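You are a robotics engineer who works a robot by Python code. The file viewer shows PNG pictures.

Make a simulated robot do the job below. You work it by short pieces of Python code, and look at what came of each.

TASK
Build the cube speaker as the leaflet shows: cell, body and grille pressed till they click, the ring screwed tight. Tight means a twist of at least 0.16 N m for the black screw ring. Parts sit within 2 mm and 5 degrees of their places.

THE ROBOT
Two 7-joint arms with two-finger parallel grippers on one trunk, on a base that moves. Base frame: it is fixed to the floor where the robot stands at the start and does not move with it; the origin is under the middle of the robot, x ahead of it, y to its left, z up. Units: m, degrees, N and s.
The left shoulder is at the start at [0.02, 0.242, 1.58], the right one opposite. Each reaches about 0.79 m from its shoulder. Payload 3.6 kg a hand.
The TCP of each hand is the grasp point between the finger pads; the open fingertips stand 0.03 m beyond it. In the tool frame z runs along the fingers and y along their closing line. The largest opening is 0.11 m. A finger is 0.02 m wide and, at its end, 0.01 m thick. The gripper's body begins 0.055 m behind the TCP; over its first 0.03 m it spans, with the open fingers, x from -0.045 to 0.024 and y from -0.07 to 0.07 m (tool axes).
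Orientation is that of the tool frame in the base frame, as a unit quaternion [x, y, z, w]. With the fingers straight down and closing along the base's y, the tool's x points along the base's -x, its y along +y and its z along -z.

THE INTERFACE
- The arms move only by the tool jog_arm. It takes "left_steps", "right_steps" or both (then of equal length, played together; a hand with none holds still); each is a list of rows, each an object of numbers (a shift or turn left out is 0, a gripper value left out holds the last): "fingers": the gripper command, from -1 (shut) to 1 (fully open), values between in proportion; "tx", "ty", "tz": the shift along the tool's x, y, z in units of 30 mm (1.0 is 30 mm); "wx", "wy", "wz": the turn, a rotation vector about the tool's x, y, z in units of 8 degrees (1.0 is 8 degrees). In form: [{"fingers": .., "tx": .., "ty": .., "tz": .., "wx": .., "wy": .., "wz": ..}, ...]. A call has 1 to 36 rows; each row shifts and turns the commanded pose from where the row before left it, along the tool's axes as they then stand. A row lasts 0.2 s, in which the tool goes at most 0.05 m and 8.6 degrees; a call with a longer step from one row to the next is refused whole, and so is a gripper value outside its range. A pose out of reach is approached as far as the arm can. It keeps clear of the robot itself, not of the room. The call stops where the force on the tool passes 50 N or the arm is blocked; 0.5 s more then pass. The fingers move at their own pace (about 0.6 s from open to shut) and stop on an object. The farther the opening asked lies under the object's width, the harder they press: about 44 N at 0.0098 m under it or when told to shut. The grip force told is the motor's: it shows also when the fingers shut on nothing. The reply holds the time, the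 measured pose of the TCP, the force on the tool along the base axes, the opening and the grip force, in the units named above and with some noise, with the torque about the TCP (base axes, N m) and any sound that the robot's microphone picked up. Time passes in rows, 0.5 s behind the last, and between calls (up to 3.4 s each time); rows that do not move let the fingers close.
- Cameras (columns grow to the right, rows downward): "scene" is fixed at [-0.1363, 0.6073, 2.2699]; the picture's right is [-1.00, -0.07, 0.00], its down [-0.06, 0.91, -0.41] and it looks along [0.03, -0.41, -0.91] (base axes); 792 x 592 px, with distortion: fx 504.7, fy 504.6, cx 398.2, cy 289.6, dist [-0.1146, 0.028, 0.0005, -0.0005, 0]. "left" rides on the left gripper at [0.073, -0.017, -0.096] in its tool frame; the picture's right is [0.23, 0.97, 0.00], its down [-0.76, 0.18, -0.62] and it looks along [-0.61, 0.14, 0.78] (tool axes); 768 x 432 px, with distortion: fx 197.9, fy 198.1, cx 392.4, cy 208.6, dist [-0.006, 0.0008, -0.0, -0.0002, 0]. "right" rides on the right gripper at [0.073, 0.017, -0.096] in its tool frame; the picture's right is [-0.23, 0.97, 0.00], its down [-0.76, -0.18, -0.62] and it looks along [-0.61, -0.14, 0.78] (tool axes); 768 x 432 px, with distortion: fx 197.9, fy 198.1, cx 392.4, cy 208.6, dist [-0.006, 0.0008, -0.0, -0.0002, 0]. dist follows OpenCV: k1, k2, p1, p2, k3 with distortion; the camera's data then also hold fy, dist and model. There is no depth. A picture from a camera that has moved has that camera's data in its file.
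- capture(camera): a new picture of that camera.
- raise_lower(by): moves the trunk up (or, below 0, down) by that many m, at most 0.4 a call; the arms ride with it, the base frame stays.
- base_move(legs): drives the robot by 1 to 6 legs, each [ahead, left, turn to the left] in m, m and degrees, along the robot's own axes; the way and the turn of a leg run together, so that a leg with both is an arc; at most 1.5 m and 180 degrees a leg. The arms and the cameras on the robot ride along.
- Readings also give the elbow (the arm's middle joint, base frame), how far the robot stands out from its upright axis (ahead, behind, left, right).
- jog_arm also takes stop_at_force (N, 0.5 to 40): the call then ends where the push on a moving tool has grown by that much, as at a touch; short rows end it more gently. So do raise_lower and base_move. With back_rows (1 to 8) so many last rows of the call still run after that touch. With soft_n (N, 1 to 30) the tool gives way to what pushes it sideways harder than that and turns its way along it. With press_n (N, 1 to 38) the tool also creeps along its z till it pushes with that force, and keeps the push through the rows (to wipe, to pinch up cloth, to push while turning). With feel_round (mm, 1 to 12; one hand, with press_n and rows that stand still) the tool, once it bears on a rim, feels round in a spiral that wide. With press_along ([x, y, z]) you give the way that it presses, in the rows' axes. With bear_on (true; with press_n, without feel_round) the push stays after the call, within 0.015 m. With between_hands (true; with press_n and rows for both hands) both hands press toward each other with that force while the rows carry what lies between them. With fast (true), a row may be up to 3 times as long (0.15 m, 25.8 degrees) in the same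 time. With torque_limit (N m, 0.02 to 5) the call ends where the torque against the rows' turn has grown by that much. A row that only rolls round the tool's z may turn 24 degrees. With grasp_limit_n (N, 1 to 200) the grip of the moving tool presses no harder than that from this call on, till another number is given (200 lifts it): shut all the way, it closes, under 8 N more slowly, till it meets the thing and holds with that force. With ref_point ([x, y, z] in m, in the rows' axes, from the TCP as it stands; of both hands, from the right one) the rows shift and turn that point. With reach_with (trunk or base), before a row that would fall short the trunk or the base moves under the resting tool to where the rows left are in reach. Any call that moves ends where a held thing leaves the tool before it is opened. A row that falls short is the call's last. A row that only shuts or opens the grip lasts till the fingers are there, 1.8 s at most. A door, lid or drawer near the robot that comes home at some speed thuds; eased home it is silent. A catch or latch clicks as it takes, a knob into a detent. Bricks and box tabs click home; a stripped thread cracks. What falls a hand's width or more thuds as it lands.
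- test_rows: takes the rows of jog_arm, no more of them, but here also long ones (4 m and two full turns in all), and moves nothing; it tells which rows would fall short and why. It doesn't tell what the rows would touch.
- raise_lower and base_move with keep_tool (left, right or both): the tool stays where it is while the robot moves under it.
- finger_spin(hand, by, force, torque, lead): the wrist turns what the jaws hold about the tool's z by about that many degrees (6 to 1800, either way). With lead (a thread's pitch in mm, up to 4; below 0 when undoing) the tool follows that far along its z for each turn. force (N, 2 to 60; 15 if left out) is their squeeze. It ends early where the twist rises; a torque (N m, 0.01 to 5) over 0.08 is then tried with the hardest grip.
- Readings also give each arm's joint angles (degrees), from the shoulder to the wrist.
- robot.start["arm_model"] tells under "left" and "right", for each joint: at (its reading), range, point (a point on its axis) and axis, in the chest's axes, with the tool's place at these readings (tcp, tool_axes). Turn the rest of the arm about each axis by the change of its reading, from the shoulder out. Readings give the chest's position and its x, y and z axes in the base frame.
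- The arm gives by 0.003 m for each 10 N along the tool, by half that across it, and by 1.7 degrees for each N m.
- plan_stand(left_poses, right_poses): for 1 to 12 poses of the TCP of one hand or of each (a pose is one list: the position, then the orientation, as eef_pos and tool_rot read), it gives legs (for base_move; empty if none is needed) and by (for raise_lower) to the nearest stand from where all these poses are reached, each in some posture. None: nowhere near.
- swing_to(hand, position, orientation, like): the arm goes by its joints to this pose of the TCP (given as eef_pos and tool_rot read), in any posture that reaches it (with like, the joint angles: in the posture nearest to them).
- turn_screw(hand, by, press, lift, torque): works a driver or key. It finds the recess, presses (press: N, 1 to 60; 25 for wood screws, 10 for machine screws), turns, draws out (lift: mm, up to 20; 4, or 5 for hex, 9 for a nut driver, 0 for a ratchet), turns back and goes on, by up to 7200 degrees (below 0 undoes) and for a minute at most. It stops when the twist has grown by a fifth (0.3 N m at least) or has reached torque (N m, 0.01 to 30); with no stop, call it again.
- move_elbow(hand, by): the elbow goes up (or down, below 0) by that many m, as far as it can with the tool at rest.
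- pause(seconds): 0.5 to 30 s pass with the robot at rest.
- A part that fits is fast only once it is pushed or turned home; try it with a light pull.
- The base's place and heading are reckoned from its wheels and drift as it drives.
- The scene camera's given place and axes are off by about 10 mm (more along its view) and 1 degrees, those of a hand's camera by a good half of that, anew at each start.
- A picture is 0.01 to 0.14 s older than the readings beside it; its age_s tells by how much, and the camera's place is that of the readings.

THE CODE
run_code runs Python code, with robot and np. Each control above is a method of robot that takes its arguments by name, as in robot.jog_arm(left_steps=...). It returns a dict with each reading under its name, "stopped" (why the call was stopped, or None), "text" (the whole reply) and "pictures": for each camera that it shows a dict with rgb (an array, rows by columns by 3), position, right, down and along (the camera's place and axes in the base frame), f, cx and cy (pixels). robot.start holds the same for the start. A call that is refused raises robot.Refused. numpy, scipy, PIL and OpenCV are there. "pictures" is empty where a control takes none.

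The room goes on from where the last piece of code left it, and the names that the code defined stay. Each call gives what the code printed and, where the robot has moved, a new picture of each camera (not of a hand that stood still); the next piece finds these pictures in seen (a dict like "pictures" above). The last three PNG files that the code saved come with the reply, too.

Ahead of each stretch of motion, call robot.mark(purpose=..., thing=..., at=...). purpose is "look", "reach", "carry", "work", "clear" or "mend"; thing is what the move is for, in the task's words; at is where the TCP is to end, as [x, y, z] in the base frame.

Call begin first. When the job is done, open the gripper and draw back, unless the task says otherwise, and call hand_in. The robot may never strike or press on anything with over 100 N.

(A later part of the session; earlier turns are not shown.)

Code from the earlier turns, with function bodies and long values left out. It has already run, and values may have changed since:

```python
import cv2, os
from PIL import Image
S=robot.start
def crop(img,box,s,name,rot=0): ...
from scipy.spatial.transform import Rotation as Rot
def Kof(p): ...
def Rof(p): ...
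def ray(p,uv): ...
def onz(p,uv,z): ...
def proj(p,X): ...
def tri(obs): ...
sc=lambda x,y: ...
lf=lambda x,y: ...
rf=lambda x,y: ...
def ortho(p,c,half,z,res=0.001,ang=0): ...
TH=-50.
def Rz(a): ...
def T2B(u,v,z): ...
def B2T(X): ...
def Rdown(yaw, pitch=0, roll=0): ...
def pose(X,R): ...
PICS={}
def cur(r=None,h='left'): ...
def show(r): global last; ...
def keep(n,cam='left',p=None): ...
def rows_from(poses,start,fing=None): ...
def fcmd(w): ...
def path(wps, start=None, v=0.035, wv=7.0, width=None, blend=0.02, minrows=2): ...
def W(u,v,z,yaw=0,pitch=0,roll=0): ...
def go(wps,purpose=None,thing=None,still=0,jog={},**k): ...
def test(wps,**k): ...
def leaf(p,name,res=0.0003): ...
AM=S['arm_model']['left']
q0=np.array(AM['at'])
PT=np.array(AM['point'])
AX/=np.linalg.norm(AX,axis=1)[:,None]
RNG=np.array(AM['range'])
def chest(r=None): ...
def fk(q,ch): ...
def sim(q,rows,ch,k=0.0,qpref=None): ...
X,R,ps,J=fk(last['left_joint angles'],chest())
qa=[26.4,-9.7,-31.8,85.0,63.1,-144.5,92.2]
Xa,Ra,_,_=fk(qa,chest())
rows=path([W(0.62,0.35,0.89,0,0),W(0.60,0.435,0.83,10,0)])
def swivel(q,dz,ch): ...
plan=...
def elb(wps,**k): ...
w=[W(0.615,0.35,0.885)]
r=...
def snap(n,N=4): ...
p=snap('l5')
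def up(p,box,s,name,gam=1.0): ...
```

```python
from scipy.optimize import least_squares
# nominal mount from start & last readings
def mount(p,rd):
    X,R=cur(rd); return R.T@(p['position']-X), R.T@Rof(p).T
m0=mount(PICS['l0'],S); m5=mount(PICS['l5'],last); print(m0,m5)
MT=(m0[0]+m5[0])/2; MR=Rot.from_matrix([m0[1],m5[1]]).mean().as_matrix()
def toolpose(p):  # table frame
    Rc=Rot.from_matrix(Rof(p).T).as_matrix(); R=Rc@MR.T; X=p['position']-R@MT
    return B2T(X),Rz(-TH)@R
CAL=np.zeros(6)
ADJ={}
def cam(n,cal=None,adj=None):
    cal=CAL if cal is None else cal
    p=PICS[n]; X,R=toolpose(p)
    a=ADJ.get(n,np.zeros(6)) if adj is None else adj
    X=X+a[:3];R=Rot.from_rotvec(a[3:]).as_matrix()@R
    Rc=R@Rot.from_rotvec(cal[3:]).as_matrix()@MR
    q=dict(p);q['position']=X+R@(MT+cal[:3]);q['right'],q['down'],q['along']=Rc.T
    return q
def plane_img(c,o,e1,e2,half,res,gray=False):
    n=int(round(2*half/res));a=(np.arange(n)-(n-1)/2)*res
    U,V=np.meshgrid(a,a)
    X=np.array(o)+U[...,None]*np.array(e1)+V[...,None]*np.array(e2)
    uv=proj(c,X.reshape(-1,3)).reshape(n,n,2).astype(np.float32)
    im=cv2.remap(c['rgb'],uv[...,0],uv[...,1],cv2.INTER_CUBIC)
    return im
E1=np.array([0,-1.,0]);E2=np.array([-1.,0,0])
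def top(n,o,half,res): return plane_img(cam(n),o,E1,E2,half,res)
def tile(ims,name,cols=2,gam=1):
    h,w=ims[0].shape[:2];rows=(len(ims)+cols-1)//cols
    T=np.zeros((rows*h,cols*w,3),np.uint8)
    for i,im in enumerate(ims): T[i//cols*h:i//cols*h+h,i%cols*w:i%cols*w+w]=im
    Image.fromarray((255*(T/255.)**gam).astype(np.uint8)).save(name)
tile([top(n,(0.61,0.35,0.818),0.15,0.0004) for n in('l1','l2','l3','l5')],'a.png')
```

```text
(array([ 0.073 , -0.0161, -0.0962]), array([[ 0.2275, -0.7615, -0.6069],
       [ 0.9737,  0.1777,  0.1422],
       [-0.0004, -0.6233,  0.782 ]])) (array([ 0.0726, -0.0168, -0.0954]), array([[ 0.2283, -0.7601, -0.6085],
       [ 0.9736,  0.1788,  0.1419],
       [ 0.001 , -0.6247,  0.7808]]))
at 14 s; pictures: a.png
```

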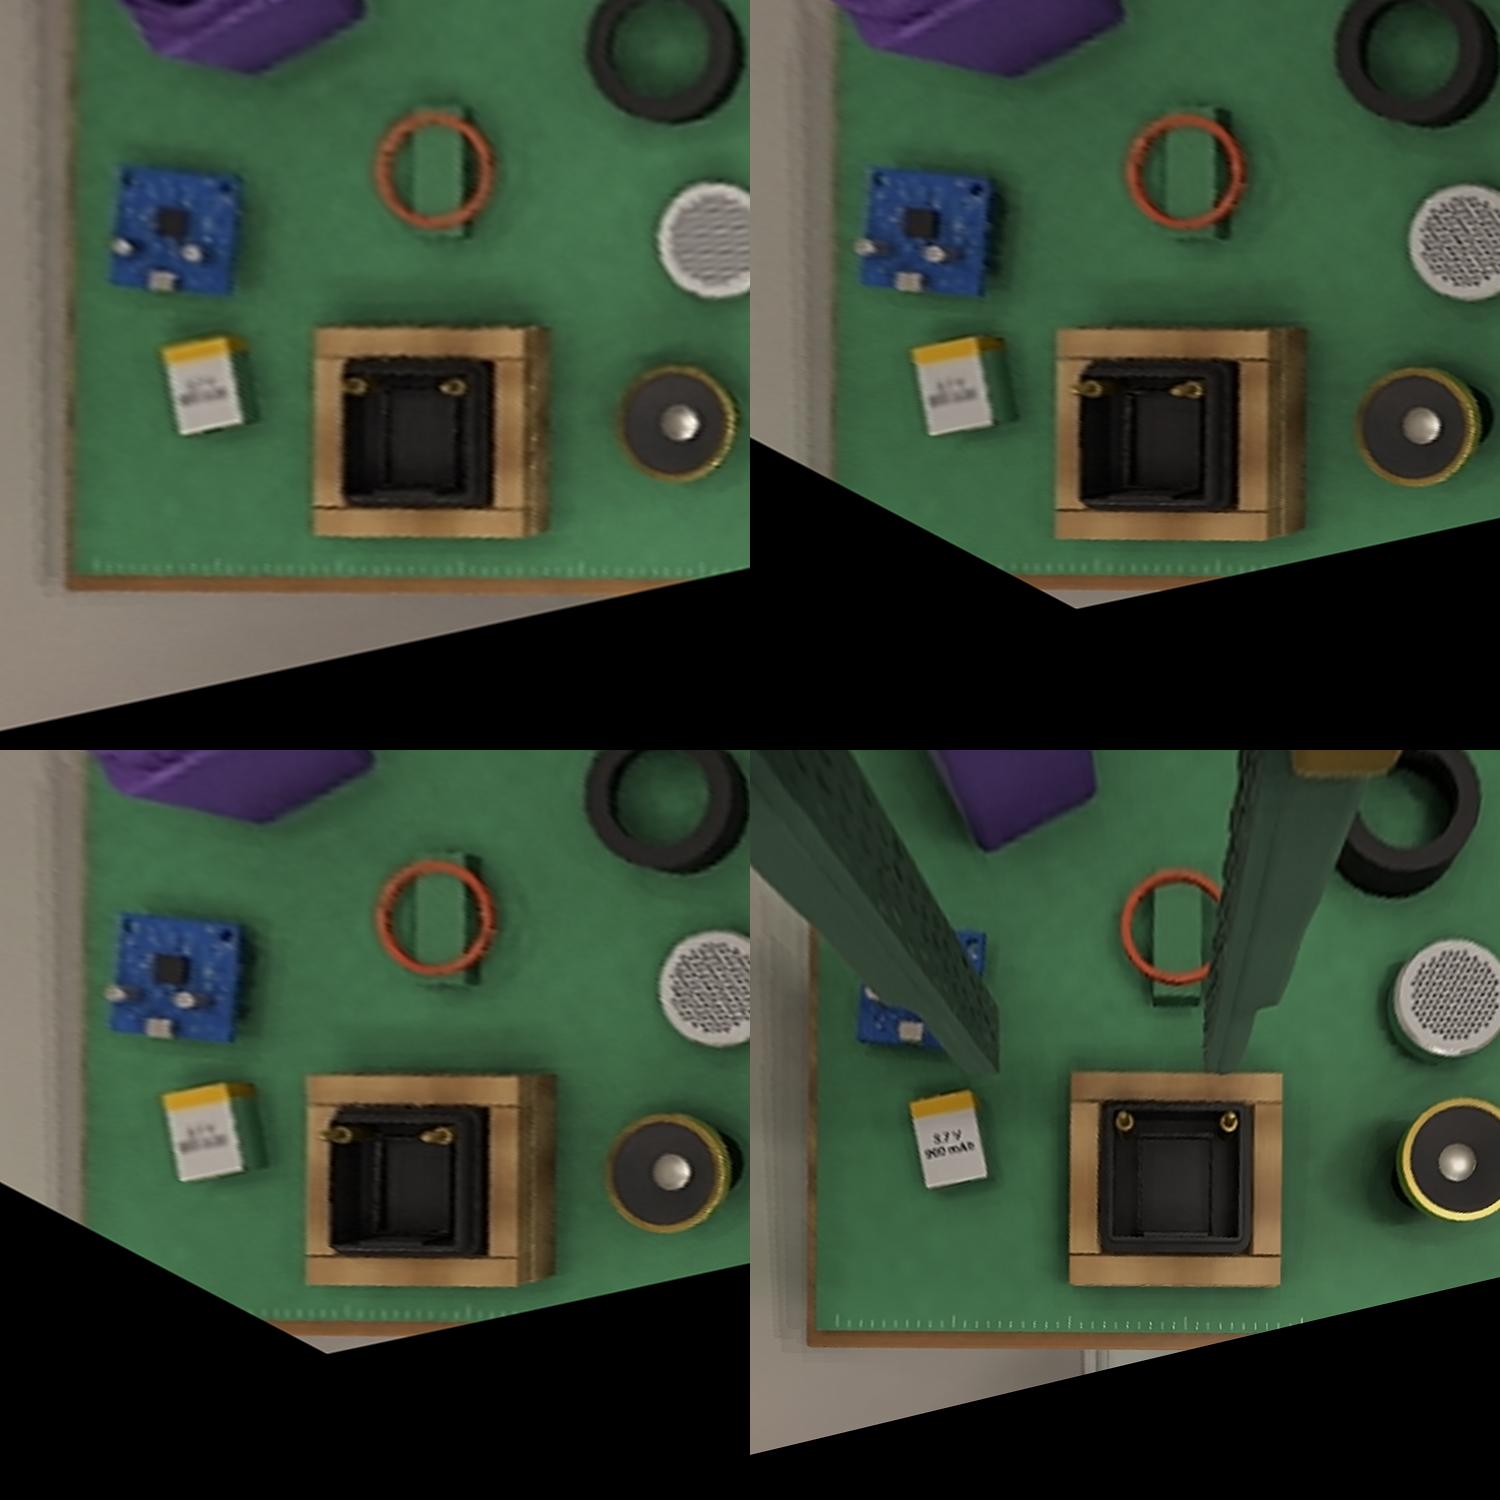

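```python
UP=np.array([0.155,0,0.27]);UP/=np.linalg.norm(UP)
def g32(im): return cv2.cvtColor(im,cv2.COLOR_RGB2GRAY).astype(np.float32)
def fingermask(c,o,e1,e2,half):
    # True if the patch is inside the picture
    X=np.array([o+a*half*e1+b*half*e2 for a in(-1,1) for b in(-1,1)])
    if ((X-c['position'])@c['along']).min()<0.02: return False
    uv=proj(c,X); return (uv[:,0].min()>1 and uv[:,0].max()<766 and uv[:,1].min()>1 and uv[:,1].max()<430)
def match(ref,n,o,e1,e2,half,res,search):
    ca,cb=cam(ref),cam(n)
    if not fingermask(cb,o,e1,e2,half): return None
    A=plane_img(ca,o,e1,e2,half,res).astype(np.float32);B=plane_img(cb,o,e1,e2,half+search,res).astype(np.float32)
    A=cv2.GaussianBlur(A,(0,0),0.0007/res);B=cv2.GaussianBlur(B,(0,0),0.0005/res)
    M=cv2.matchTemplate(B,A,cv2.TM_CCOEFF_NORMED);_,mx,_,(x,y)=cv2.minMaxLoc(M)
    if not(0<x<M.shape[1]-1 and 0<y<M.shape[0]-1): return None
    dx=(M[y,x-1]-M[y,x+1])/(2*(M[y,x-1]-2*mx+M[y,x+1]));dy=(M[y-1,x]-M[y+1,x])/(2*(M[y-1,x]-2*mx+M[y+1,x]))
    s=(np.array([x+dx,y+dy])-(M.shape[0]-1)/2)*res
    return proj(cb,o+s[0]*e1+s[1]*e2)[0],mx
FE={}
def addf(name,ref,uv,z=None,leafp=False,half=0.008,views=None):
    c=cam(ref)
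    if leafp:
        o,d=ray(c,uv);nn=np.cross(UP,E1);X=o+d*((np.array([0.845,0.3,0.80])-o)@nn)/(d@nn);e=(E1,-UP)
    else: X=onz(c,uv,z);e=(E1,E2)
    FE[name]=dict(ref=ref,uv=np.array(uv,float),X=X,e=e,half=half,obs={},views=views)
u5=lambda x,y:(560-x/5-.5,230-y/5-.5)
addf('celltxt','l5',u5(445,328),0.82,half=0.011)
addf('cellyl','l5',u5(470,265),0.82,half=0.008)
addf('jigs1','l5',u5(655,685),0.822,half=0.006)
addf('jigs3','l5',u5(765,307),0.822,half=0.006)
addf('grille','l5',(240,171),0.808,half=0.02)
addf('drv','l5',(212,91),0.825,half=0.02)
addf('matFL','l5',(587,84),0.802,half=0.008)
addf('usb','l5',u5(483,120),0.815,half=0.006)
addf('tk1','l5',u5(218,800),0.802,half=0.01)
addf('tk2','l5',u5(537,905),0.802,half=0.01)
for i,uv in enumerate([(440,44),(426,78),(358,123),(413,124),(311,153),(304,41),(444,81),(458,10),(107,62),(247,133),(231,81),(135,119),(434,183),(664,146)]):
    addf('t%d'%i,'l3',uv,0.80 if i<8 else [0.81,0.81,0.81,0.81,0.84,0.815][i-8],half=0.012)
for i,uv in enumerate([(403,36),(372,73),(451,91),(490,50),(566,72),(578,112),(429,87),(524,172),(384,166),(239,149),(222,175),(245,52),(157,86),(120,173),(45,167),(110,120),(318,22),(395,222),(452,172)]):
    addf('L%d'%i,'l4',uv,leafp=True,half=0.014)
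def observe(views,search=0.008,thr=0.85,names=None):
    for k,f in FE.items():
        if names and k not in names: continue
        f['obs'][f['ref']]=f['uv']
        o,d=ray(cam(f['ref']),f['uv']);X=o+d*((f['X']-o)@d)
        for n in views:
            if n==f['ref']: continue
            m=match(f['ref'],n,X,*f['e'],f['half'],0.0003,search)
            if m and m[1]>thr: f['obs'][n]=m[0]
            else: f['obs'].pop(n,None)
def BA(views,sp=0.0002,sr=0.0007,prior=None,verbose=True):
    global CAL
    ks=[k for k,f in FE.items() if sum(n in views for n in f['obs'])>=2]
    def unpack(x): return x[:6],x[6:6+6*len(views)].reshape(-1,6),x[6+6*len(views):].reshape(-1,3)
    idx={n:[i for i,k in enumerate(ks) if n in FE[k]['obs']] for n in views}
    ob={n:np.array([FE[ks[i]]['obs'][n] for i in idx[n]]) for n in views}
    def res(x):
        cal,adj,Xs=unpack(x);o=[]
        for j,n in enumerate(views):
            if idx[n]: o.append(((proj(cam(n,cal,adj[j]),Xs[idx[n]])-ob[n])/0.15).ravel())
        o+=[(adj[:,:3]/sp).ravel(),(adj[:,3:]/sr).ravel(),cal[:3]/0.006,cal[3:]/0.012]
        if prior: o.append(prior(cal))
        return np.concatenate(o)
    x0=np.r_[CAL,np.concatenate([ADJ.get(n,np.zeros(6)) for n in views]),np.concatenate([FE[k]['X'] for k in ks])]
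    s=least_squares(res,x0,loss='soft_l1',x_scale=0.001,max_nfev=30)
    CAL,adj,Xs=unpack(s.x)
    for j,n in enumerate(views): ADJ[n]=adj[j]
    cov=np.linalg.inv(s.jac.T@s.jac)
    print('CAL',(CAL[:3]*1000).round(2),np.degrees(CAL[3:]).round(2),'sd',(np.sqrt(np.diag(cov))[:3]*1000).round(2),np.degrees(np.sqrt(np.diag(cov))[3:6]).round(2))
    for i,k in enumerate(ks):
        FE[k]['X']=Xs[i]
        if verbose: print(k,Xs[i],{n:round(float(np.linalg.norm(proj(cam(n),Xs[i])[0]-uv)),2) for n,uv in FE[k]['obs'].items() if n in views})
    if verbose: print({n:(np.r_[ADJ[n][:3]*1000,np.degrees(ADJ[n][3:])]).round(2) for n in views})
VS=['l1','l2','l3','l4','l5']
observe(VS,0.014);BA(VS,verbose=False);observe(VS,0.006);BA(VS)
```

```text
CAL [ 0.1  -2.16  1.46] [-0.21 -0.11 -0.05] sd [1.99 6.52 1.43] [0.2  0.22 0.17]
CAL [-0.61 -0.35 -0.25] [-0.12 -0.35 -0.24] sd [1.27 5.96 0.82] [0.06 0.17 0.09]
celltxt [0.6046 0.4227 0.8164] {'l5': 0.0, 'l2': 0.04, 'l3': 0.04}
cellyl [0.6181 0.4248 0.8151] {'l5': 0.18, 'l1': 0.22, 'l2': 0.86, 'l3': 0.3}
jigs1 [0.5592 0.3647 0.8234] {'l5': 0.06, 'l1': 0.38, 'l2': 0.07, 'l3': 0.12}
jigs3 [0.6186 0.3658 0.8239] {'l5': 0.07, 'l1': 0.03, 'l2': 0.2}
matFL [0.5273 0.4839 0.8053] {'l5': 0.03, 'l1': 0.07}
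usb [0.6485 0.4357 0.8196] {'l5': 0.12, 'l1': 0.11, 'l2': 0.04, 'l3': 0.05}
tk1 [0.5324 0.4244 0.8073] {'l5': 0.04, 'l1': 0.13}
tk2 [0.5322 0.3746 0.8067] {'l5': 0.08, 'l1': 0.07, 'l2': 0.13, 'l3': 0.09}
t0 [0.6248 0.0525 0.7882] {'l3': 0.14, 'l1': 0.95, 'l2': 0.83}
t1 [0.6621 0.0441 0.8045] {'l3': 0.05, 'l1': 0.08, 'l2': 0.03}
t2 [ 0.7363 -0.0366  0.8083] {'l3': 0.02, 'l1': 0.02, 'l2': 0.01}
t3 [0.7211 0.0434 0.8045] {'l3': 0.22, 'l1': 0.14, 'l2': 0.18, 'l5': 0.4}
t4 [ 1.6737 -0.6681 -0.9051] {'l3': 0.03, 'l2': 0.03}
t5 [ 0.6576 -0.1095  0.8063] {'l3': 0.04, 'l1': 0.05, 'l2': 0.05}
t6 [0.6604 0.0686 0.8042] {'l3': 0.12, 'l1': 0.14, 'l2': 0.07, 'l5': 0.42}
t8 [ 0.7243 -0.3288  0.8271] {'l3': 0.05, 'l1': 0.0, 'l2': 0.04}
t9 [ 0.7769 -0.1869  0.8284] {'l3': 0.01, 'l1': 0.01, 'l2': 0.02}
t10 [ 0.7143 -0.1921  0.8273] {'l3': 0.04, 'l1': 0.02, 'l2': 0.05}
t11 [ 0.789  -0.332   0.8284] {'l3': 0.04, 'l1': 0.19, 'l2': 0.08}
t12 [0.7906 0.0946 0.8437] {'l3': 0.04, 'l2': 0.04, 'l5': 0.06}
t13 [0.6653 0.4245 0.8211] {'l3': 0.07, 'l1': 0.05, 'l2': 0.04}
L3 [0.8917 0.349  0.8867] {'l4': 0.03, 'l1': 0.09, 'l2': 0.04, 'l3': 0.03}
L4 [0.8935 0.4277 0.8896] {'l4': 0.01, 'l1': 0.04, 'l2': 0.02, 'l3': 0.03}
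L5 [0.9084 0.4577 0.9157] {'l4': 0.0, 'l1': 0.03, 'l2': 0.02, 'l3': 0.03}
L7 [0.9425 0.4299 0.9757] {'l4': 0.03, 'l1': 0.0, 'l2': 0.03, 'l3': 0.03}
L9 [0.9559 0.1056 1.0055] {'l4': 0.01, 'l1': 0.02}
L11 [0.9108 0.1215 0.9244] {'l4': 0.02, 'l1': 0.06}
L12 [0.9317 0.0308 0.9634] {'l4': 0.05, 'l1': 0.16}
L15 [ 0.9517 -0.0278  1.0005] {'l4': 0.02, 'l1': 0.04}
{'l1': array([-0.04, -0.13,  0.06,  0.02,  0.11, -0.06]), 'l2': array([ 0.76,  0.14, -0.06, -0.02, -0.08,  0.01]), 'l3': array([-0.36, -0.04, -0.09, -0.01, -0.01,  0.03]), 'l4': array([ 0.  ,  0.08,  0.01, -0.02,  0.  ,  0.04]), 'l5': array([ 0.02, -0.05,  0.09,  0.  ,  0.  , -0.05])}
at 14 s; pictures: none, as the robot has not moved
```

```python
for k in ['t0','t4','cellyl']: FE.pop(k)
def gridcrop(img,box,s,gam=0.6,step=5):
    x0,y0,x1,y1=box
    im=(255*(img[y0:y1,x0:x1]/255.)**gam).astype(np.uint8)
    im=cv2.resize(im,None,fx=s,fy=s,interpolation=cv2.INTER_CUBIC)
    for x in range(-(-x0//step)*step,x1,step):
        X=int((x-x0+.5)*s);cv2.line(im,(X,0),(X,8),(255,255,0),1)
        if x%(2*step)==0: cv2.putText(im,str(x),(X-14,22),0,0.45,(255,255,0),1)
    for y in range(-(-y0//step)*step,y1,step):
        Y=int((y-y0+.5)*s);cv2.line(im,(0,Y),(8,Y),(255,255,0),1)
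        if y%(2*step)==0: cv2.putText(im,str(y),(10,Y+4),0,0.45,(255,255,0),1)
    return im
tile([gridcrop(PICS['l4']['rgb'],(280,150,330,200),12),gridcrop(PICS['l4']['rgb'],(450,180,500,230),12),gridcrop(PICS['l5']['rgb'],(310,155,360,205),12),gridcrop(PICS['l5']['rgb'],(420,175,470,225),12)],'a.png')
def toolcam():
    q=dict(PICS['l5']);q['position']=MT+CAL[:3];q['right'],q['down'],q['along']=(Rot.from_rotvec(CAL[3:]).as_matrix()@MR).T;return q
for w in (0.1101,0.0605):
    for s in(-1,1): print(w,s,proj(toolcam(),[[x,s*(w/2+t),0.03] for x in(0.01,-0.01) for t in (0,0.01)]).round(1).tolist())
```

```text
0.1101 -1 [[314.2, 149.2], [298.4, 145.8], [314.4, 175.3], [300.0, 172.4]]
0.1101 1 [[467.2, 182.5], [479.4, 185.2], [455.7, 203.3], [467.1, 205.6]]
0.0605 -1 [[351.8, 157.4], [336.9, 154.1], [348.9, 182.1], [335.2, 179.4]]
0.0605 1 [[435.8, 175.6], [448.6, 178.4], [426.5, 197.5], [438.4, 199.9]]
at 14 s; pictures: a.png
```

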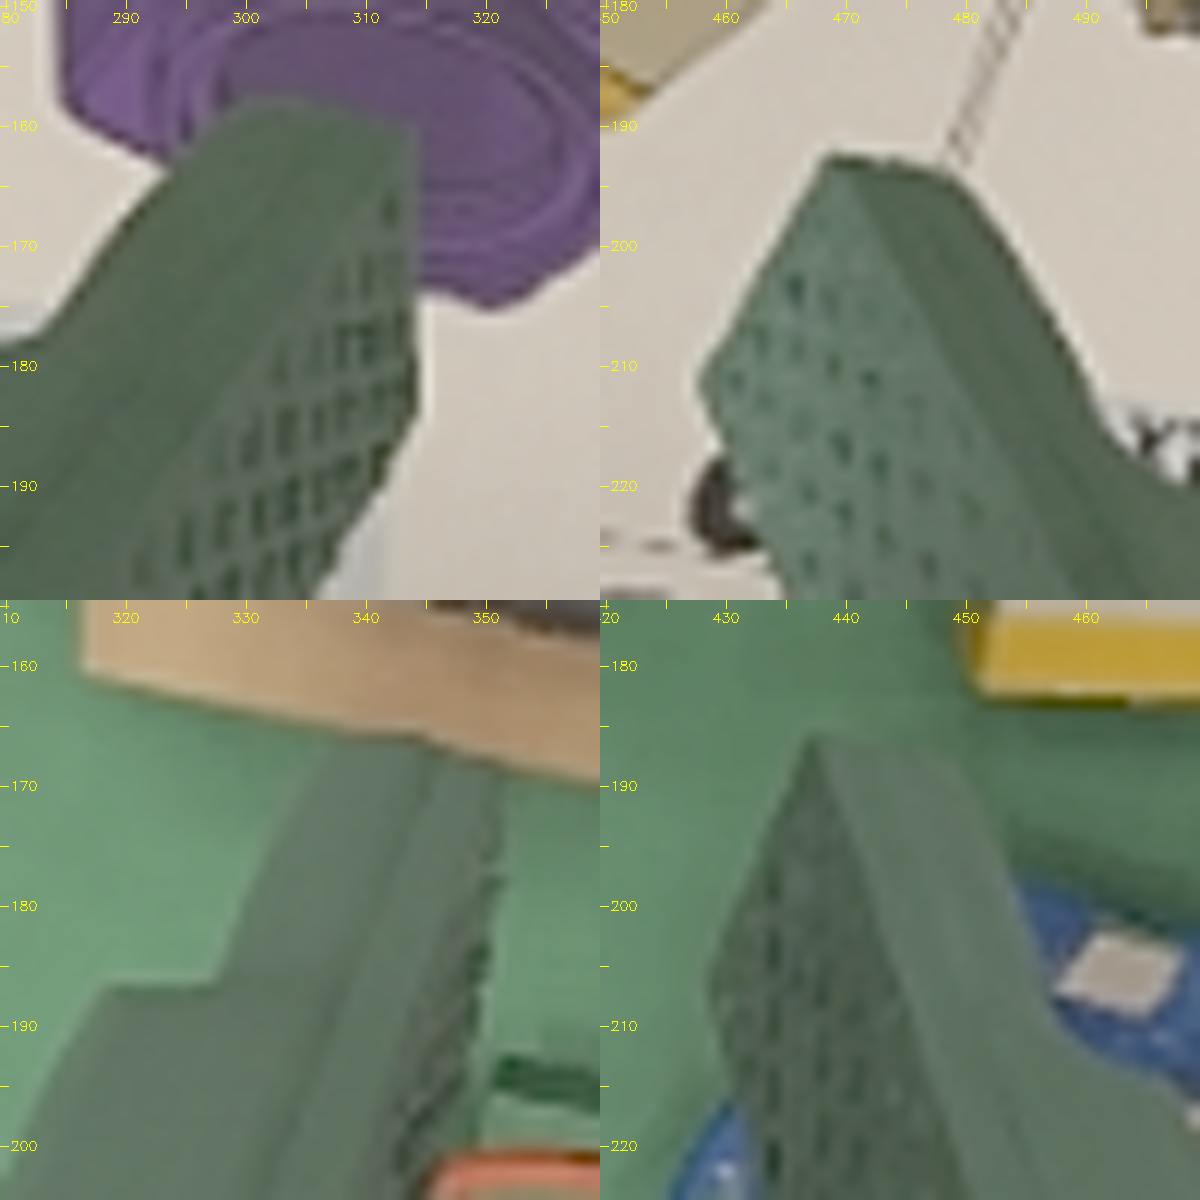

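```python
obsN=[(-0.05505,(313.8,160.3)),(0.05505,(468.5,192.3)),(-0.03025,(351.3,168.5)),(0.03025,(437.2,185.8))]
obsF=[(-0.05505,(314.5,183)),(0.05505,(457.5,211)),(0.03025,(428.3,205.5))]
for ob in (obsN,obsF):
    f=lambda x:np.concatenate([proj(toolcam(),[x[0],x[1]+y,x[2]])[0]-uv for y,uv in ob])
    s=least_squares(f,[0,0,0.03]);print(s.x,s.fun.round(2))
```

```text
[0.0054 0.0015 0.0238] [-0.2  -0.13  0.11  0.35  0.48 -0.35 -0.39  0.17]
[-0.0131  0.0017  0.0245] [-0.01  0.3   0.21 -0.05 -0.2  -0.27]
at 14 s; pictures: none, as the robot has not moved
```

```python
ims=[robot.capture(camera='right')['pictures']['right'] for i in range(4)]
pr=dict(ims[0]);pr['rgb']=np.mean([i['rgb'] for i in ims],0).astype(np.uint8)
tile([gridcrop(PICS['r0']['rgb'],(290,172,340,222),12),gridcrop(PICS['r0']['rgb'],(450,138,500,188),12),gridcrop(pr['rgb'],(290,172,340,222),12),gridcrop(pr['rgb'],(450,138,500,188),12)],'a.png')
X,R=cur(S,'right');p=PICS['r0'];qr=dict(p);qr['position']=R.T@(p['position']-X);qr['right'],qr['down'],qr['along']=(R.T@Rof(p).T).T
print(qr['position'])
for s in(-1,1): print(s,proj(qr,[[x,s*0.055,0.024] for x in(0.0054,-0.0131)]).round(1).tolist(),proj(qr,[[x,s*0.055,0.03] for x in(0.0092,-0.0092)]).round(1).tolist())
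```

```text
[ 0.0722  0.0171 -0.0964]
-1 [[317.4, 193.1], [328.1, 212.0]] [[317.4, 184.4], [328.0, 203.6]]
1 [[472.1, 161.1], [471.7, 184.7]] [[469.3, 151.9], [469.2, 175.8]]
at 14 s; pictures: a.png
```

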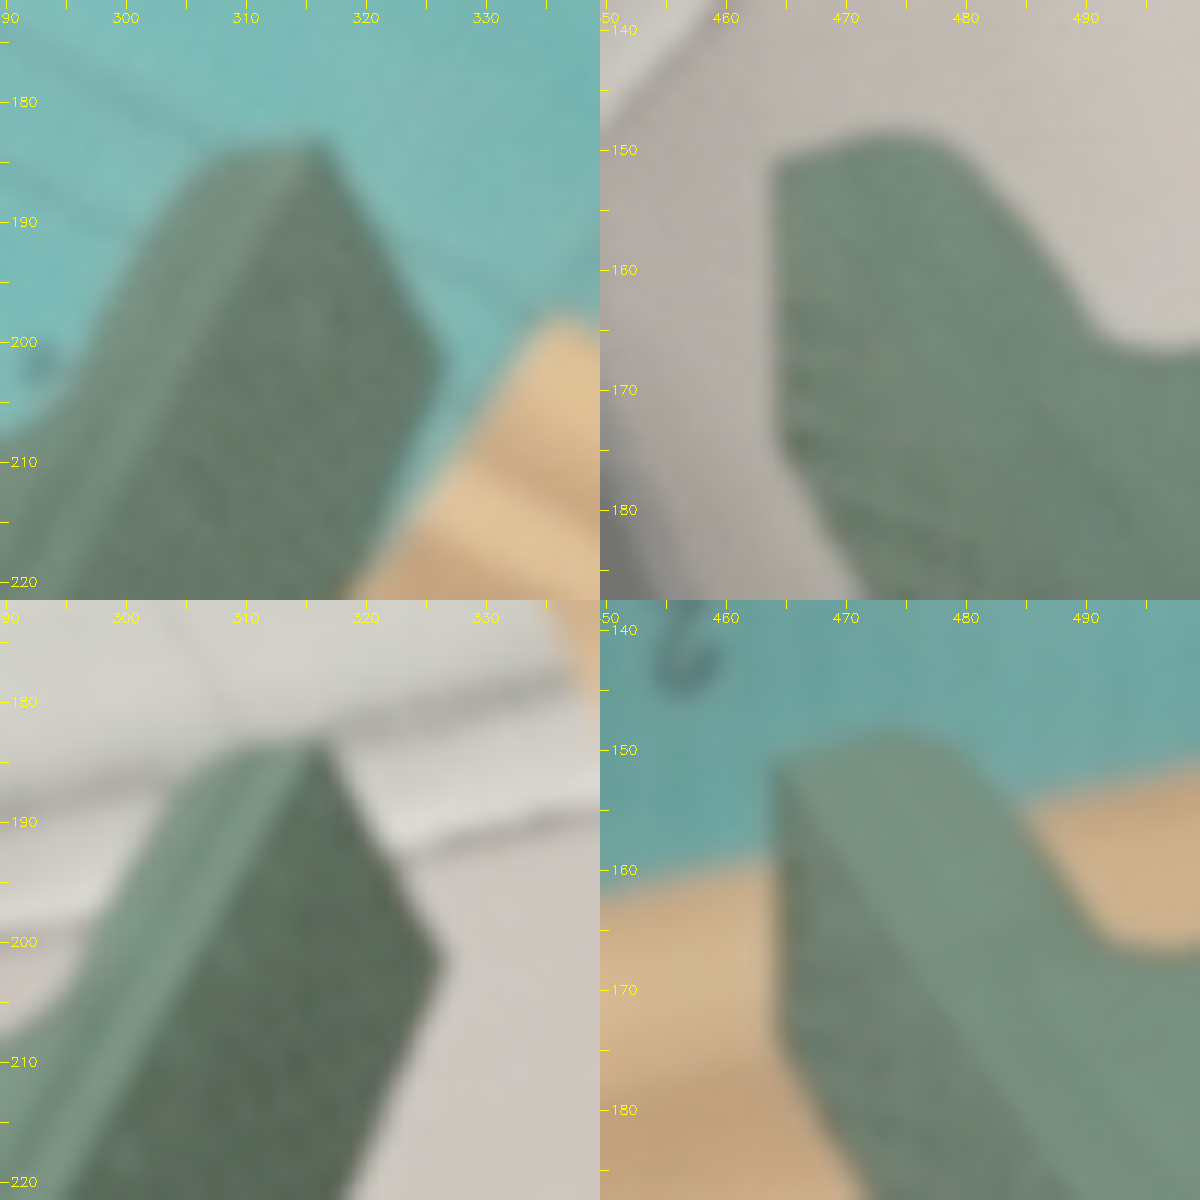

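```python
def toolcam(cal=None):
    cal=CAL if cal is None else cal
    q=dict(PICS['l5']);q['position']=MT+cal[:3];q['right'],q['down'],q['along']=(Rot.from_rotvec(cal[3:]).as_matrix()@MR).T;return q
def tips(cal):
    c=toolcam(cal);out=[]
    for ob in (obsN,obsF):
        A=np.zeros((3,3));b=np.zeros(3)
        for y,uv in ob:
            o,d=ray(c,uv);M=np.eye(3)-np.outer(d,d);A+=M;b+=M@(o-np.array([0,y,0]))
        out.append(np.linalg.solve(A,b))
    return np.mean(out,0)
def fprior(cal):
    t=tips(cal);return np.array([t[0]/0.0002,t[1]/0.0001,(t[2]-0.029)/0.003])
BA(VS,prior=fprior);print(tips(CAL))
```

```text
CAL [ 2.62 -1.38  0.32] [-0.   -0.04 -0.06] sd [0.26 0.2  0.5 ] [0.06 0.1  0.06]
celltxt [0.6008 0.4212 0.8151] {'l5': 0.03, 'l2': 0.04, 'l3': 0.02}
jigs1 [0.5553 0.3634 0.8225] {'l5': 0.06, 'l1': 0.41, 'l2': 0.07, 'l3': 0.14}
jigs3 [0.6147 0.3642 0.8227] {'l5': 0.05, 'l1': 0.07, 'l2': 0.18}
matFL [0.5236 0.483  0.804 ] {'l5': 0.01, 'l1': 0.03}
usb [0.6448 0.4341 0.8181] {'l5': 0.06, 'l1': 0.09, 'l2': 0.01, 'l3': 0.04}
tk1 [0.5285 0.4233 0.8062] {'l5': 0.04, 'l1': 0.11}
tk2 [0.5281 0.3733 0.8059] {'l5': 0.06, 'l1': 0.09, 'l2': 0.09, 'l3': 0.06}
t1 [0.6569 0.0422 0.805 ] {'l3': 0.04, 'l1': 0.08, 'l2': 0.04}
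t2 [ 0.731  -0.0385  0.8072] {'l3': 0.0, 'l1': 0.01, 'l2': 0.01}
t3 [0.716  0.0415 0.8036] {'l3': 0.21, 'l1': 0.12, 'l2': 0.19, 'l5': 0.4}
t5 [ 0.652  -0.1113  0.8055] {'l3': 0.04, 'l1': 0.04, 'l2': 0.05}
t6 [0.6553 0.0669 0.8035] {'l3': 0.11, 'l1': 0.15, 'l2': 0.06, 'l5': 0.39}
t8 [ 0.7181 -0.3306  0.8269] {'l3': 0.04, 'l1': 0.03, 'l2': 0.02}
t9 [ 0.7712 -0.189   0.8273] {'l3': 0.02, 'l1': 0.03, 'l2': 0.0}
t10 [ 0.7085 -0.194   0.8265] {'l3': 0.04, 'l1': 0.02, 'l2': 0.03}
t11 [ 0.7828 -0.3341  0.8276] {'l3': 0.04, 'l1': 0.15, 'l2': 0.06}
t12 [0.7858 0.0925 0.8423] {'l3': 0.05, 'l2': 0.05, 'l5': 0.08}
t13 [0.6616 0.423  0.8193] {'l3': 0.06, 'l1': 0.06, 'l2': 0.02}
L3 [0.8889 0.3478 0.8833] {'l4': 0.05, 'l1': 0.09, 'l2': 0.04, 'l3': 0.04}
L4 [0.8909 0.4266 0.8861] {'l4': 0.04, 'l1': 0.07, 'l2': 0.03, 'l3': 0.03}
L5 [0.906  0.4567 0.9121] {'l4': 0.01, 'l1': 0.05, 'l2': 0.01, 'l3': 0.03}
L7 [0.9402 0.4286 0.9722] {'l4': 0.04, 'l1': 0.03, 'l2': 0.03, 'l3': 0.02}
L9 [0.954  0.1039 1.0014] {'l4': 0.03, 'l1': 0.07}
L11 [0.9083 0.12   0.9203] {'l4': 0.0, 'l1': 0.0}
L12 [0.9296 0.0287 0.9591] {'l4': 0.04, 'l1': 0.14}
L15 [ 0.95   -0.0304  0.9961] {'l4': 0.03, 'l1': 0.08}
{'l1': array([ 0.01, -0.1 ,  0.03,  0.04,  0.05, -0.07]), 'l2': array([ 0.43,  0.1 , -0.09, -0.03, -0.08,  0.01]), 'l3': array([-0.69, -0.06, -0.1 , -0.02,  0.  ,  0.02]), 'l4': array([-0.03,  0.09,  0.06, -0.04,  0.  ,  0.19]), 'l5': array([ 0.03, -0.02,  0.1 ,  0.01,  0.  , -0.06])}
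[-0.     -0.      0.0252]
at 14 s; pictures: none, as the robot has not moved
```

```python
def topg(n,o,half,res=None,gam=0.6,step=0.005):
    res=res or half/375
    im=top(n,o,half,res);im=(255*(im/255.)**gam).astype(np.uint8).copy();N=im.shape[0]
    for k in range(int(np.ceil((o[1]-half)/step)),int((o[1]+half)/step)+1):
        x=int(round((o[1]-k*step)/res+(N-1)/2));cv2.line(im,(x,0),(x,10),(255,255,0),1)
        if k%2==0: cv2.putText(im,'%d'%round(k*step*1000),(x-14,24),0,0.45,(255,255,0),1)
    for k in range(int(np.ceil((o[0]-half)/step)),int((o[0]+half)/step)+1):
        y=int(round((o[0]-k*step)/res+(N-1)/2));cv2.line(im,(0,y),(10,y),(255,255,0),1)
        if k%2==0: cv2.putText(im,'%d'%round(k*step*1000),(12,y+4),0,0.45,(255,255,0),1)
    cv2.putText(im,'%s z%.1f'%(n,o[2]*1000),(N-170,N-10),0,0.6,(255,255,0),1)
    return im
tile([topg('l5',(0.585,0.329,0.815),0.0375,gam=0.45),topg('l3',(0.585,0.329,0.815),0.0375,gam=0.45),topg('l5',(0.60,0.421,0.815),0.0375),topg('l3',(0.60,0.421,0.815),0.0375)],'a.png')
```

```text
at 14 s; pictures: a.png
```

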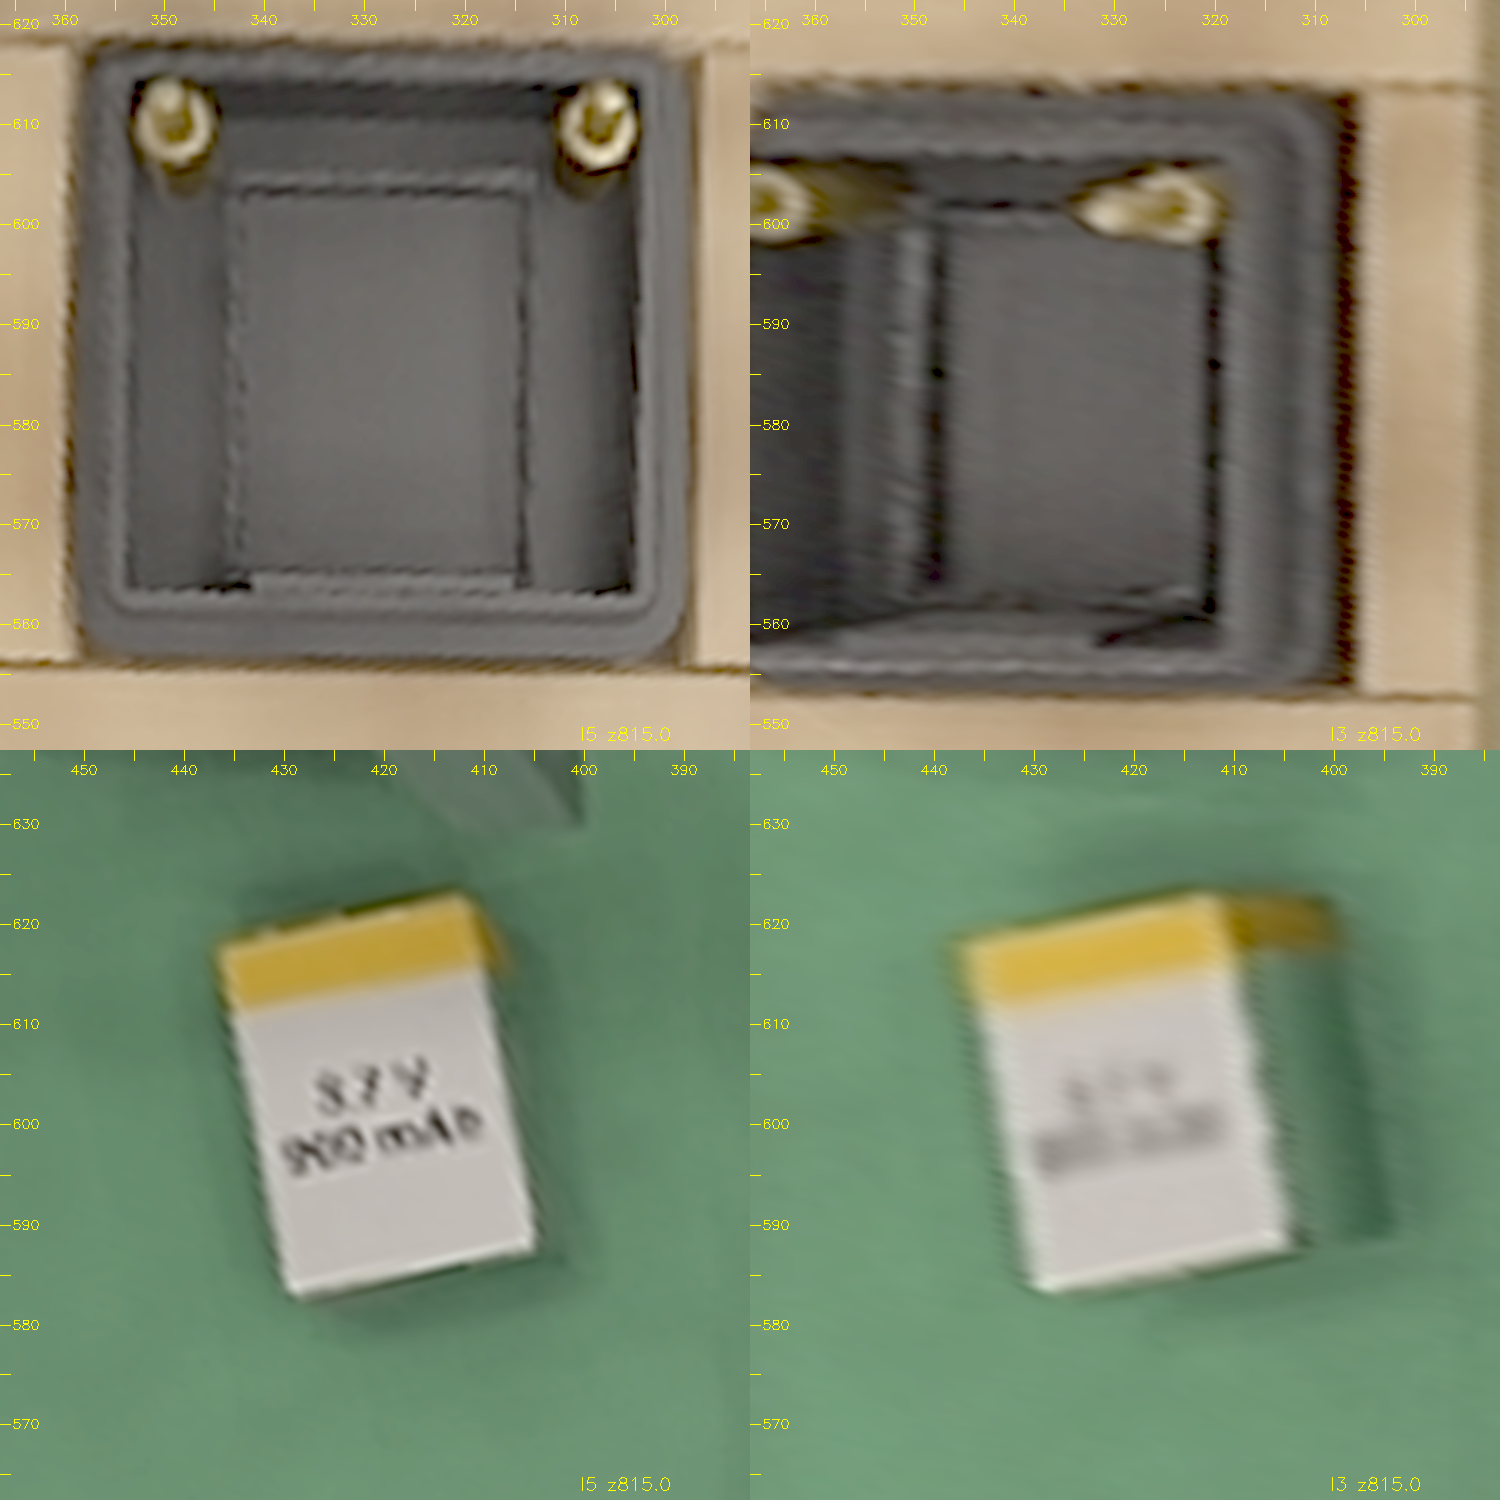

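```python
c=cam('l0')
print([onz(c,uv,0).round(3) for uv in [(378.1,117.5),(482.4,60.1),(570.9,10.9)]],onz(c,lf(62,582),0.806))
CELL=np.array([0.6027,0.4206,0.815]);CY=11.9
w=[W(CELL[0],CELL[1],0.862,CY)]
if elb(w)<0.43:
    r=go([W(0.607,0.40,0.88,8)]+w,'reach','cell',width=0.042,v=0.03)
p=snap('l6')
up(p,(220,60,490,270),5,'a.png',0.6)
print(toolpose(p)[0])
```

```text
[array([0.431, 0.495, 0.   ]), array([-0.176,  0.496,  0.   ]), array([-0.571,  0.494,  0.   ])] [0.5166 0.4847 0.806 ]
elbow max v 0.403 q [ -8.  31.   1.  89.  60. -95.  40.]
time: 14.9 | left_wrist_force: [0.9, 0.2, -0.9] | left_wrist_torque: [0.01, 0.0, -0.02] | left_gripper_width: 0.0423 | left_finger_force: 0.1 | left_joint angles: [-8.1, 31.0, 0.8, 88.6, 60.3, -95.5, 40.5] | left joints allow a turn about the tool's z of: [220.0, -170.0]
  TCP(uvz) [0.6042 0.4189 0.8602] ypr [12.19  0.07 -0.15] elbow [0.323 0.403 1.129] chest [0.313 0.    1.397] base [0.1958, -0.2356, -50.9]
l6 pos sd [0. 0. 0.] ['stopped', 'text', 'taken', 'pictures']
[0.6032 0.4197 0.8611]
at 15 s; pictures: scene, left, a.png
```

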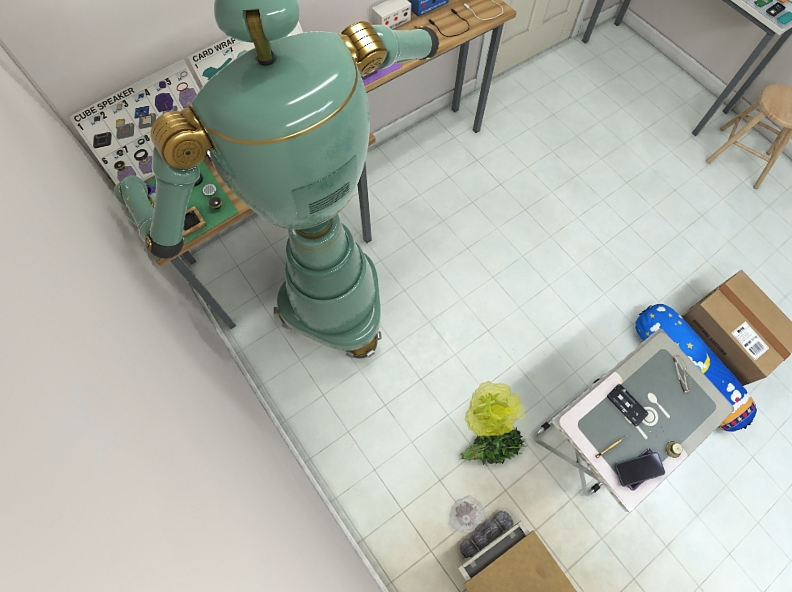

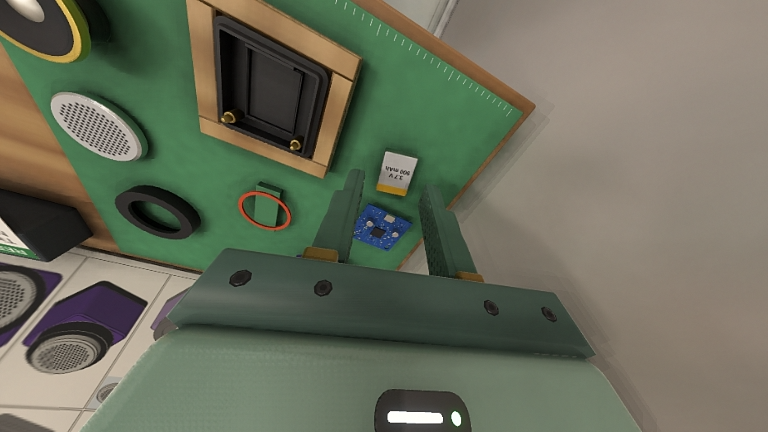

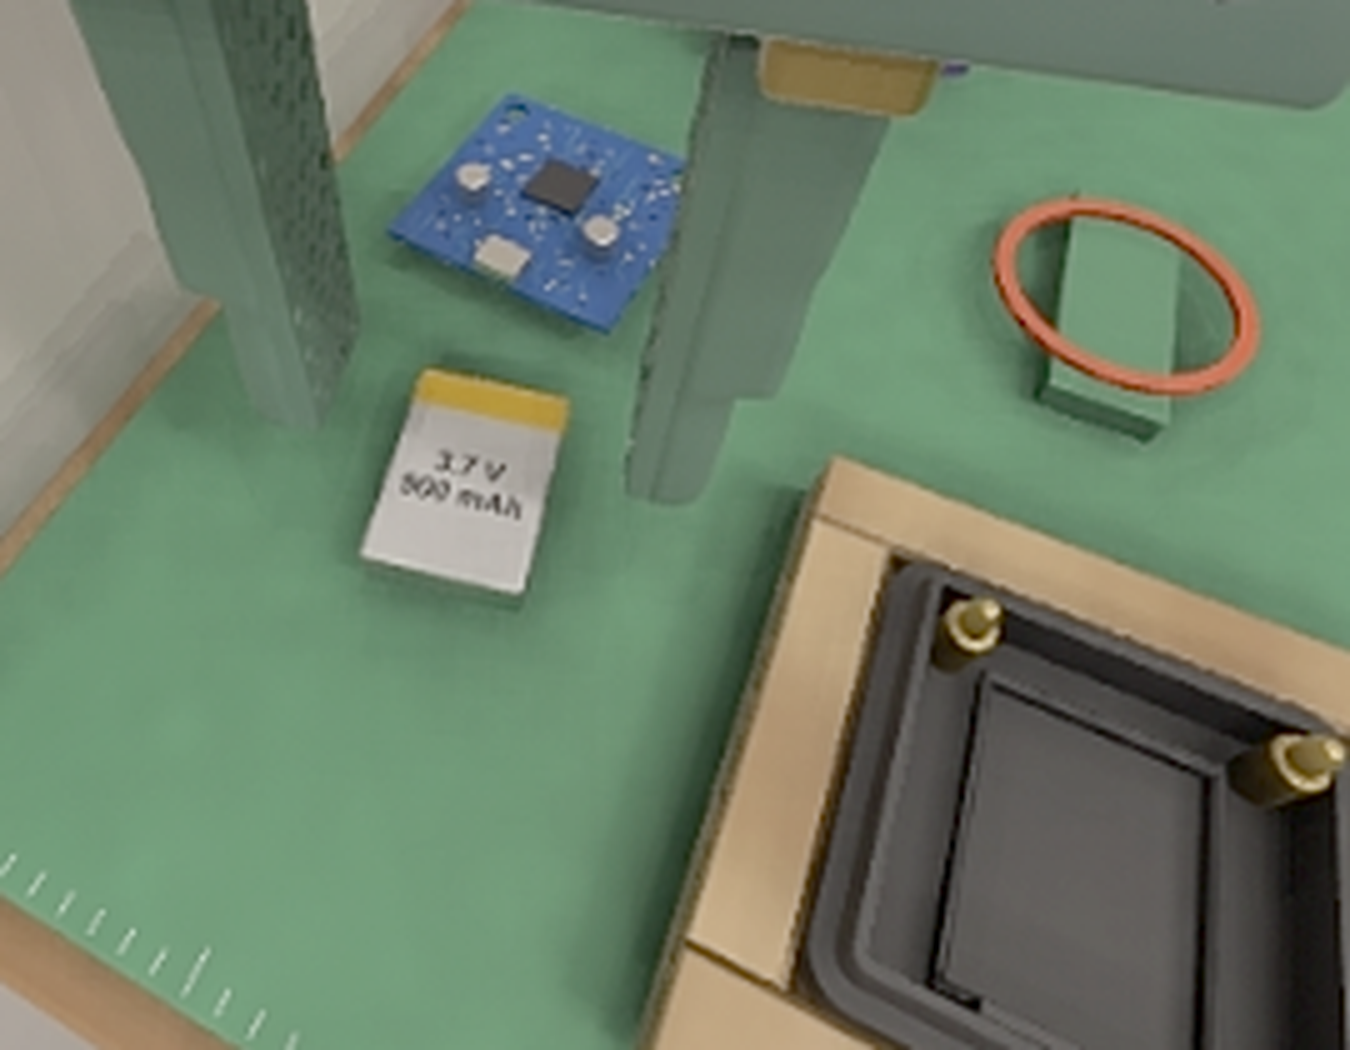

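```python
print(toolpose(PICS['l5'])[0],toolpose(PICS['l6'])[0],toolpose(seen['left'])[0])
u6=lambda x,y:(490-x/5-.5,270-y/5-.5)
addf('tk3','l5',u5(890,1020),0.806,half=0.008)
addf('brd','l6',u6(560,187),0.818,half=0.006)
addf('postL','l6',u6(972,625),0.83,half=0.003)
addf('grille2','l6',(98,124),0.815,half=0.012)
VS=['l1','l2','l3','l4','l5','l6']
observe(VS,0.004);FE.pop('postL');BA(VS,prior=fprior);print(tips(CAL))
tile([topg(n,(0.585,0.329,z),0.0375,gam=0.45) for z in (0.819,0.827) for n in('l5','l6')],'a.png')
```

```text
[0.614  0.3514 0.8852] [0.6032 0.4197 0.8611] [0.6032 0.4197 0.8611]
CAL [ 2.69 -1.38  0.55] [-0.03 -0.02 -0.02] sd [0.24 0.19 0.47] [0.05 0.09 0.05]
celltxt [0.6009 0.4215 0.815 ] {'l5': 0.09, 'l2': 0.06, 'l3': 0.03, 'l6': 0.09}
jigs1 [0.5552 0.3637 0.8223] {'l5': 0.09, 'l1': 0.39, 'l2': 0.08, 'l3': 0.13, 'l6': 0.02}
jigs3 [0.6146 0.3648 0.8222] {'l5': 0.3, 'l1': 0.06, 'l2': 0.19, 'l6': 0.14}
grille [0.6572 0.215  0.8136] {'l5': 0.07, 'l6': 0.05}
matFL [0.5235 0.484  0.8033] {'l5': 0.12, 'l1': 0.09, 'l6': 0.08}
usb [0.6448 0.4345 0.8178] {'l5': 0.07, 'l1': 0.08, 'l2': 0.01, 'l3': 0.04, 'l6': 0.02}
tk1 [0.5284 0.4236 0.8062] {'l5': 0.05, 'l1': 0.13, 'l6': 0.03}
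tk2 [0.5281 0.3737 0.8057] {'l5': 0.05, 'l1': 0.09, 'l2': 0.09, 'l3': 0.05}
t1 [0.6567 0.0424 0.8043] {'l3': 0.04, 'l1': 0.08, 'l2': 0.04}
t2 [ 0.7309 -0.0385  0.8063] {'l3': 0.01, 'l1': 0.01, 'l2': 0.01}
t3 [0.7158 0.0416 0.803 ] {'l3': 0.22, 'l1': 0.12, 'l2': 0.19, 'l5': 0.44}
t5 [ 0.6517 -0.1112  0.8053] {'l3': 0.05, 'l1': 0.02, 'l2': 0.06}
t6 [0.6551 0.0671 0.8029] {'l3': 0.13, 'l1': 0.15, 'l2': 0.05, 'l5': 0.37}
t8 [ 0.7177 -0.3308  0.8261] {'l3': 0.06, 'l1': 0.05, 'l2': 0.03}
t9 [ 0.7712 -0.1894  0.8262] {'l3': 0.03, 'l1': 0.01, 'l2': 0.02}
t10 [ 0.7081 -0.1939  0.8262] {'l3': 0.04, 'l1': 0.02, 'l2': 0.05}
t11 [ 0.7823 -0.334   0.8272] {'l3': 0.08, 'l1': 0.17, 'l2': 0.04}
t12 [0.7858 0.0926 0.8417] {'l3': 0.03, 'l2': 0.02, 'l5': 0.03}
t13 [0.6616 0.4235 0.819 ] {'l3': 0.06, 'l1': 0.06, 'l2': 0.02}
L3 [0.8891 0.3481 0.8828] {'l4': 0.05, 'l1': 0.1, 'l2': 0.04, 'l3': 0.04}
L4 [0.8912 0.4271 0.8857] {'l4': 0.03, 'l1': 0.08, 'l2': 0.02, 'l3': 0.02}
L5 [0.9064 0.4573 0.9117] {'l4': 0.02, 'l1': 0.07, 'l2': 0.02, 'l3': 0.03}
L7 [0.9405 0.4289 0.9719] {'l4': 0.02, 'l1': 0.02, 'l2': 0.02, 'l3': 0.02}
L9 [0.9543 0.1038 1.0009] {'l4': 0.04, 'l1': 0.08}
L11 [0.9085 0.12   0.9197] {'l4': 0.01, 'l1': 0.03}
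L12 [0.9299 0.0286 0.9584] {'l4': 0.04, 'l1': 0.11}
L15 [ 0.9503 -0.0307  0.9954] {'l4': 0.03, 'l1': 0.07}
L16 [0.8923 0.1878 0.8894] {'l4': 0.05, 'l6': 0.05}
tk3 [0.5278 0.3241 0.8052] {'l5': 0.04, 'l1': 0.11}
{'l1': array([-0.04, -0.14,  0.09,  0.03,  0.05, -0.07]), 'l2': array([ 0.36,  0.1 , -0.11, -0.03, -0.08,  0.01]), 'l3': array([-0.76, -0.07, -0.14, -0.02,  0.  ,  0.02]), 'l4': array([-0.  ,  0.18, -0.  , -0.03,  0.  ,  0.2 ]), 'l5': array([ 0.06,  0.24,  0.14,  0.04,  0.  , -0.06]), 'l6': array([ 0.  , -1.18,  0.02, -0.02, -0.01, -0.  ])}
[0.     0.     0.0254]
at 15 s; pictures: a.png
```

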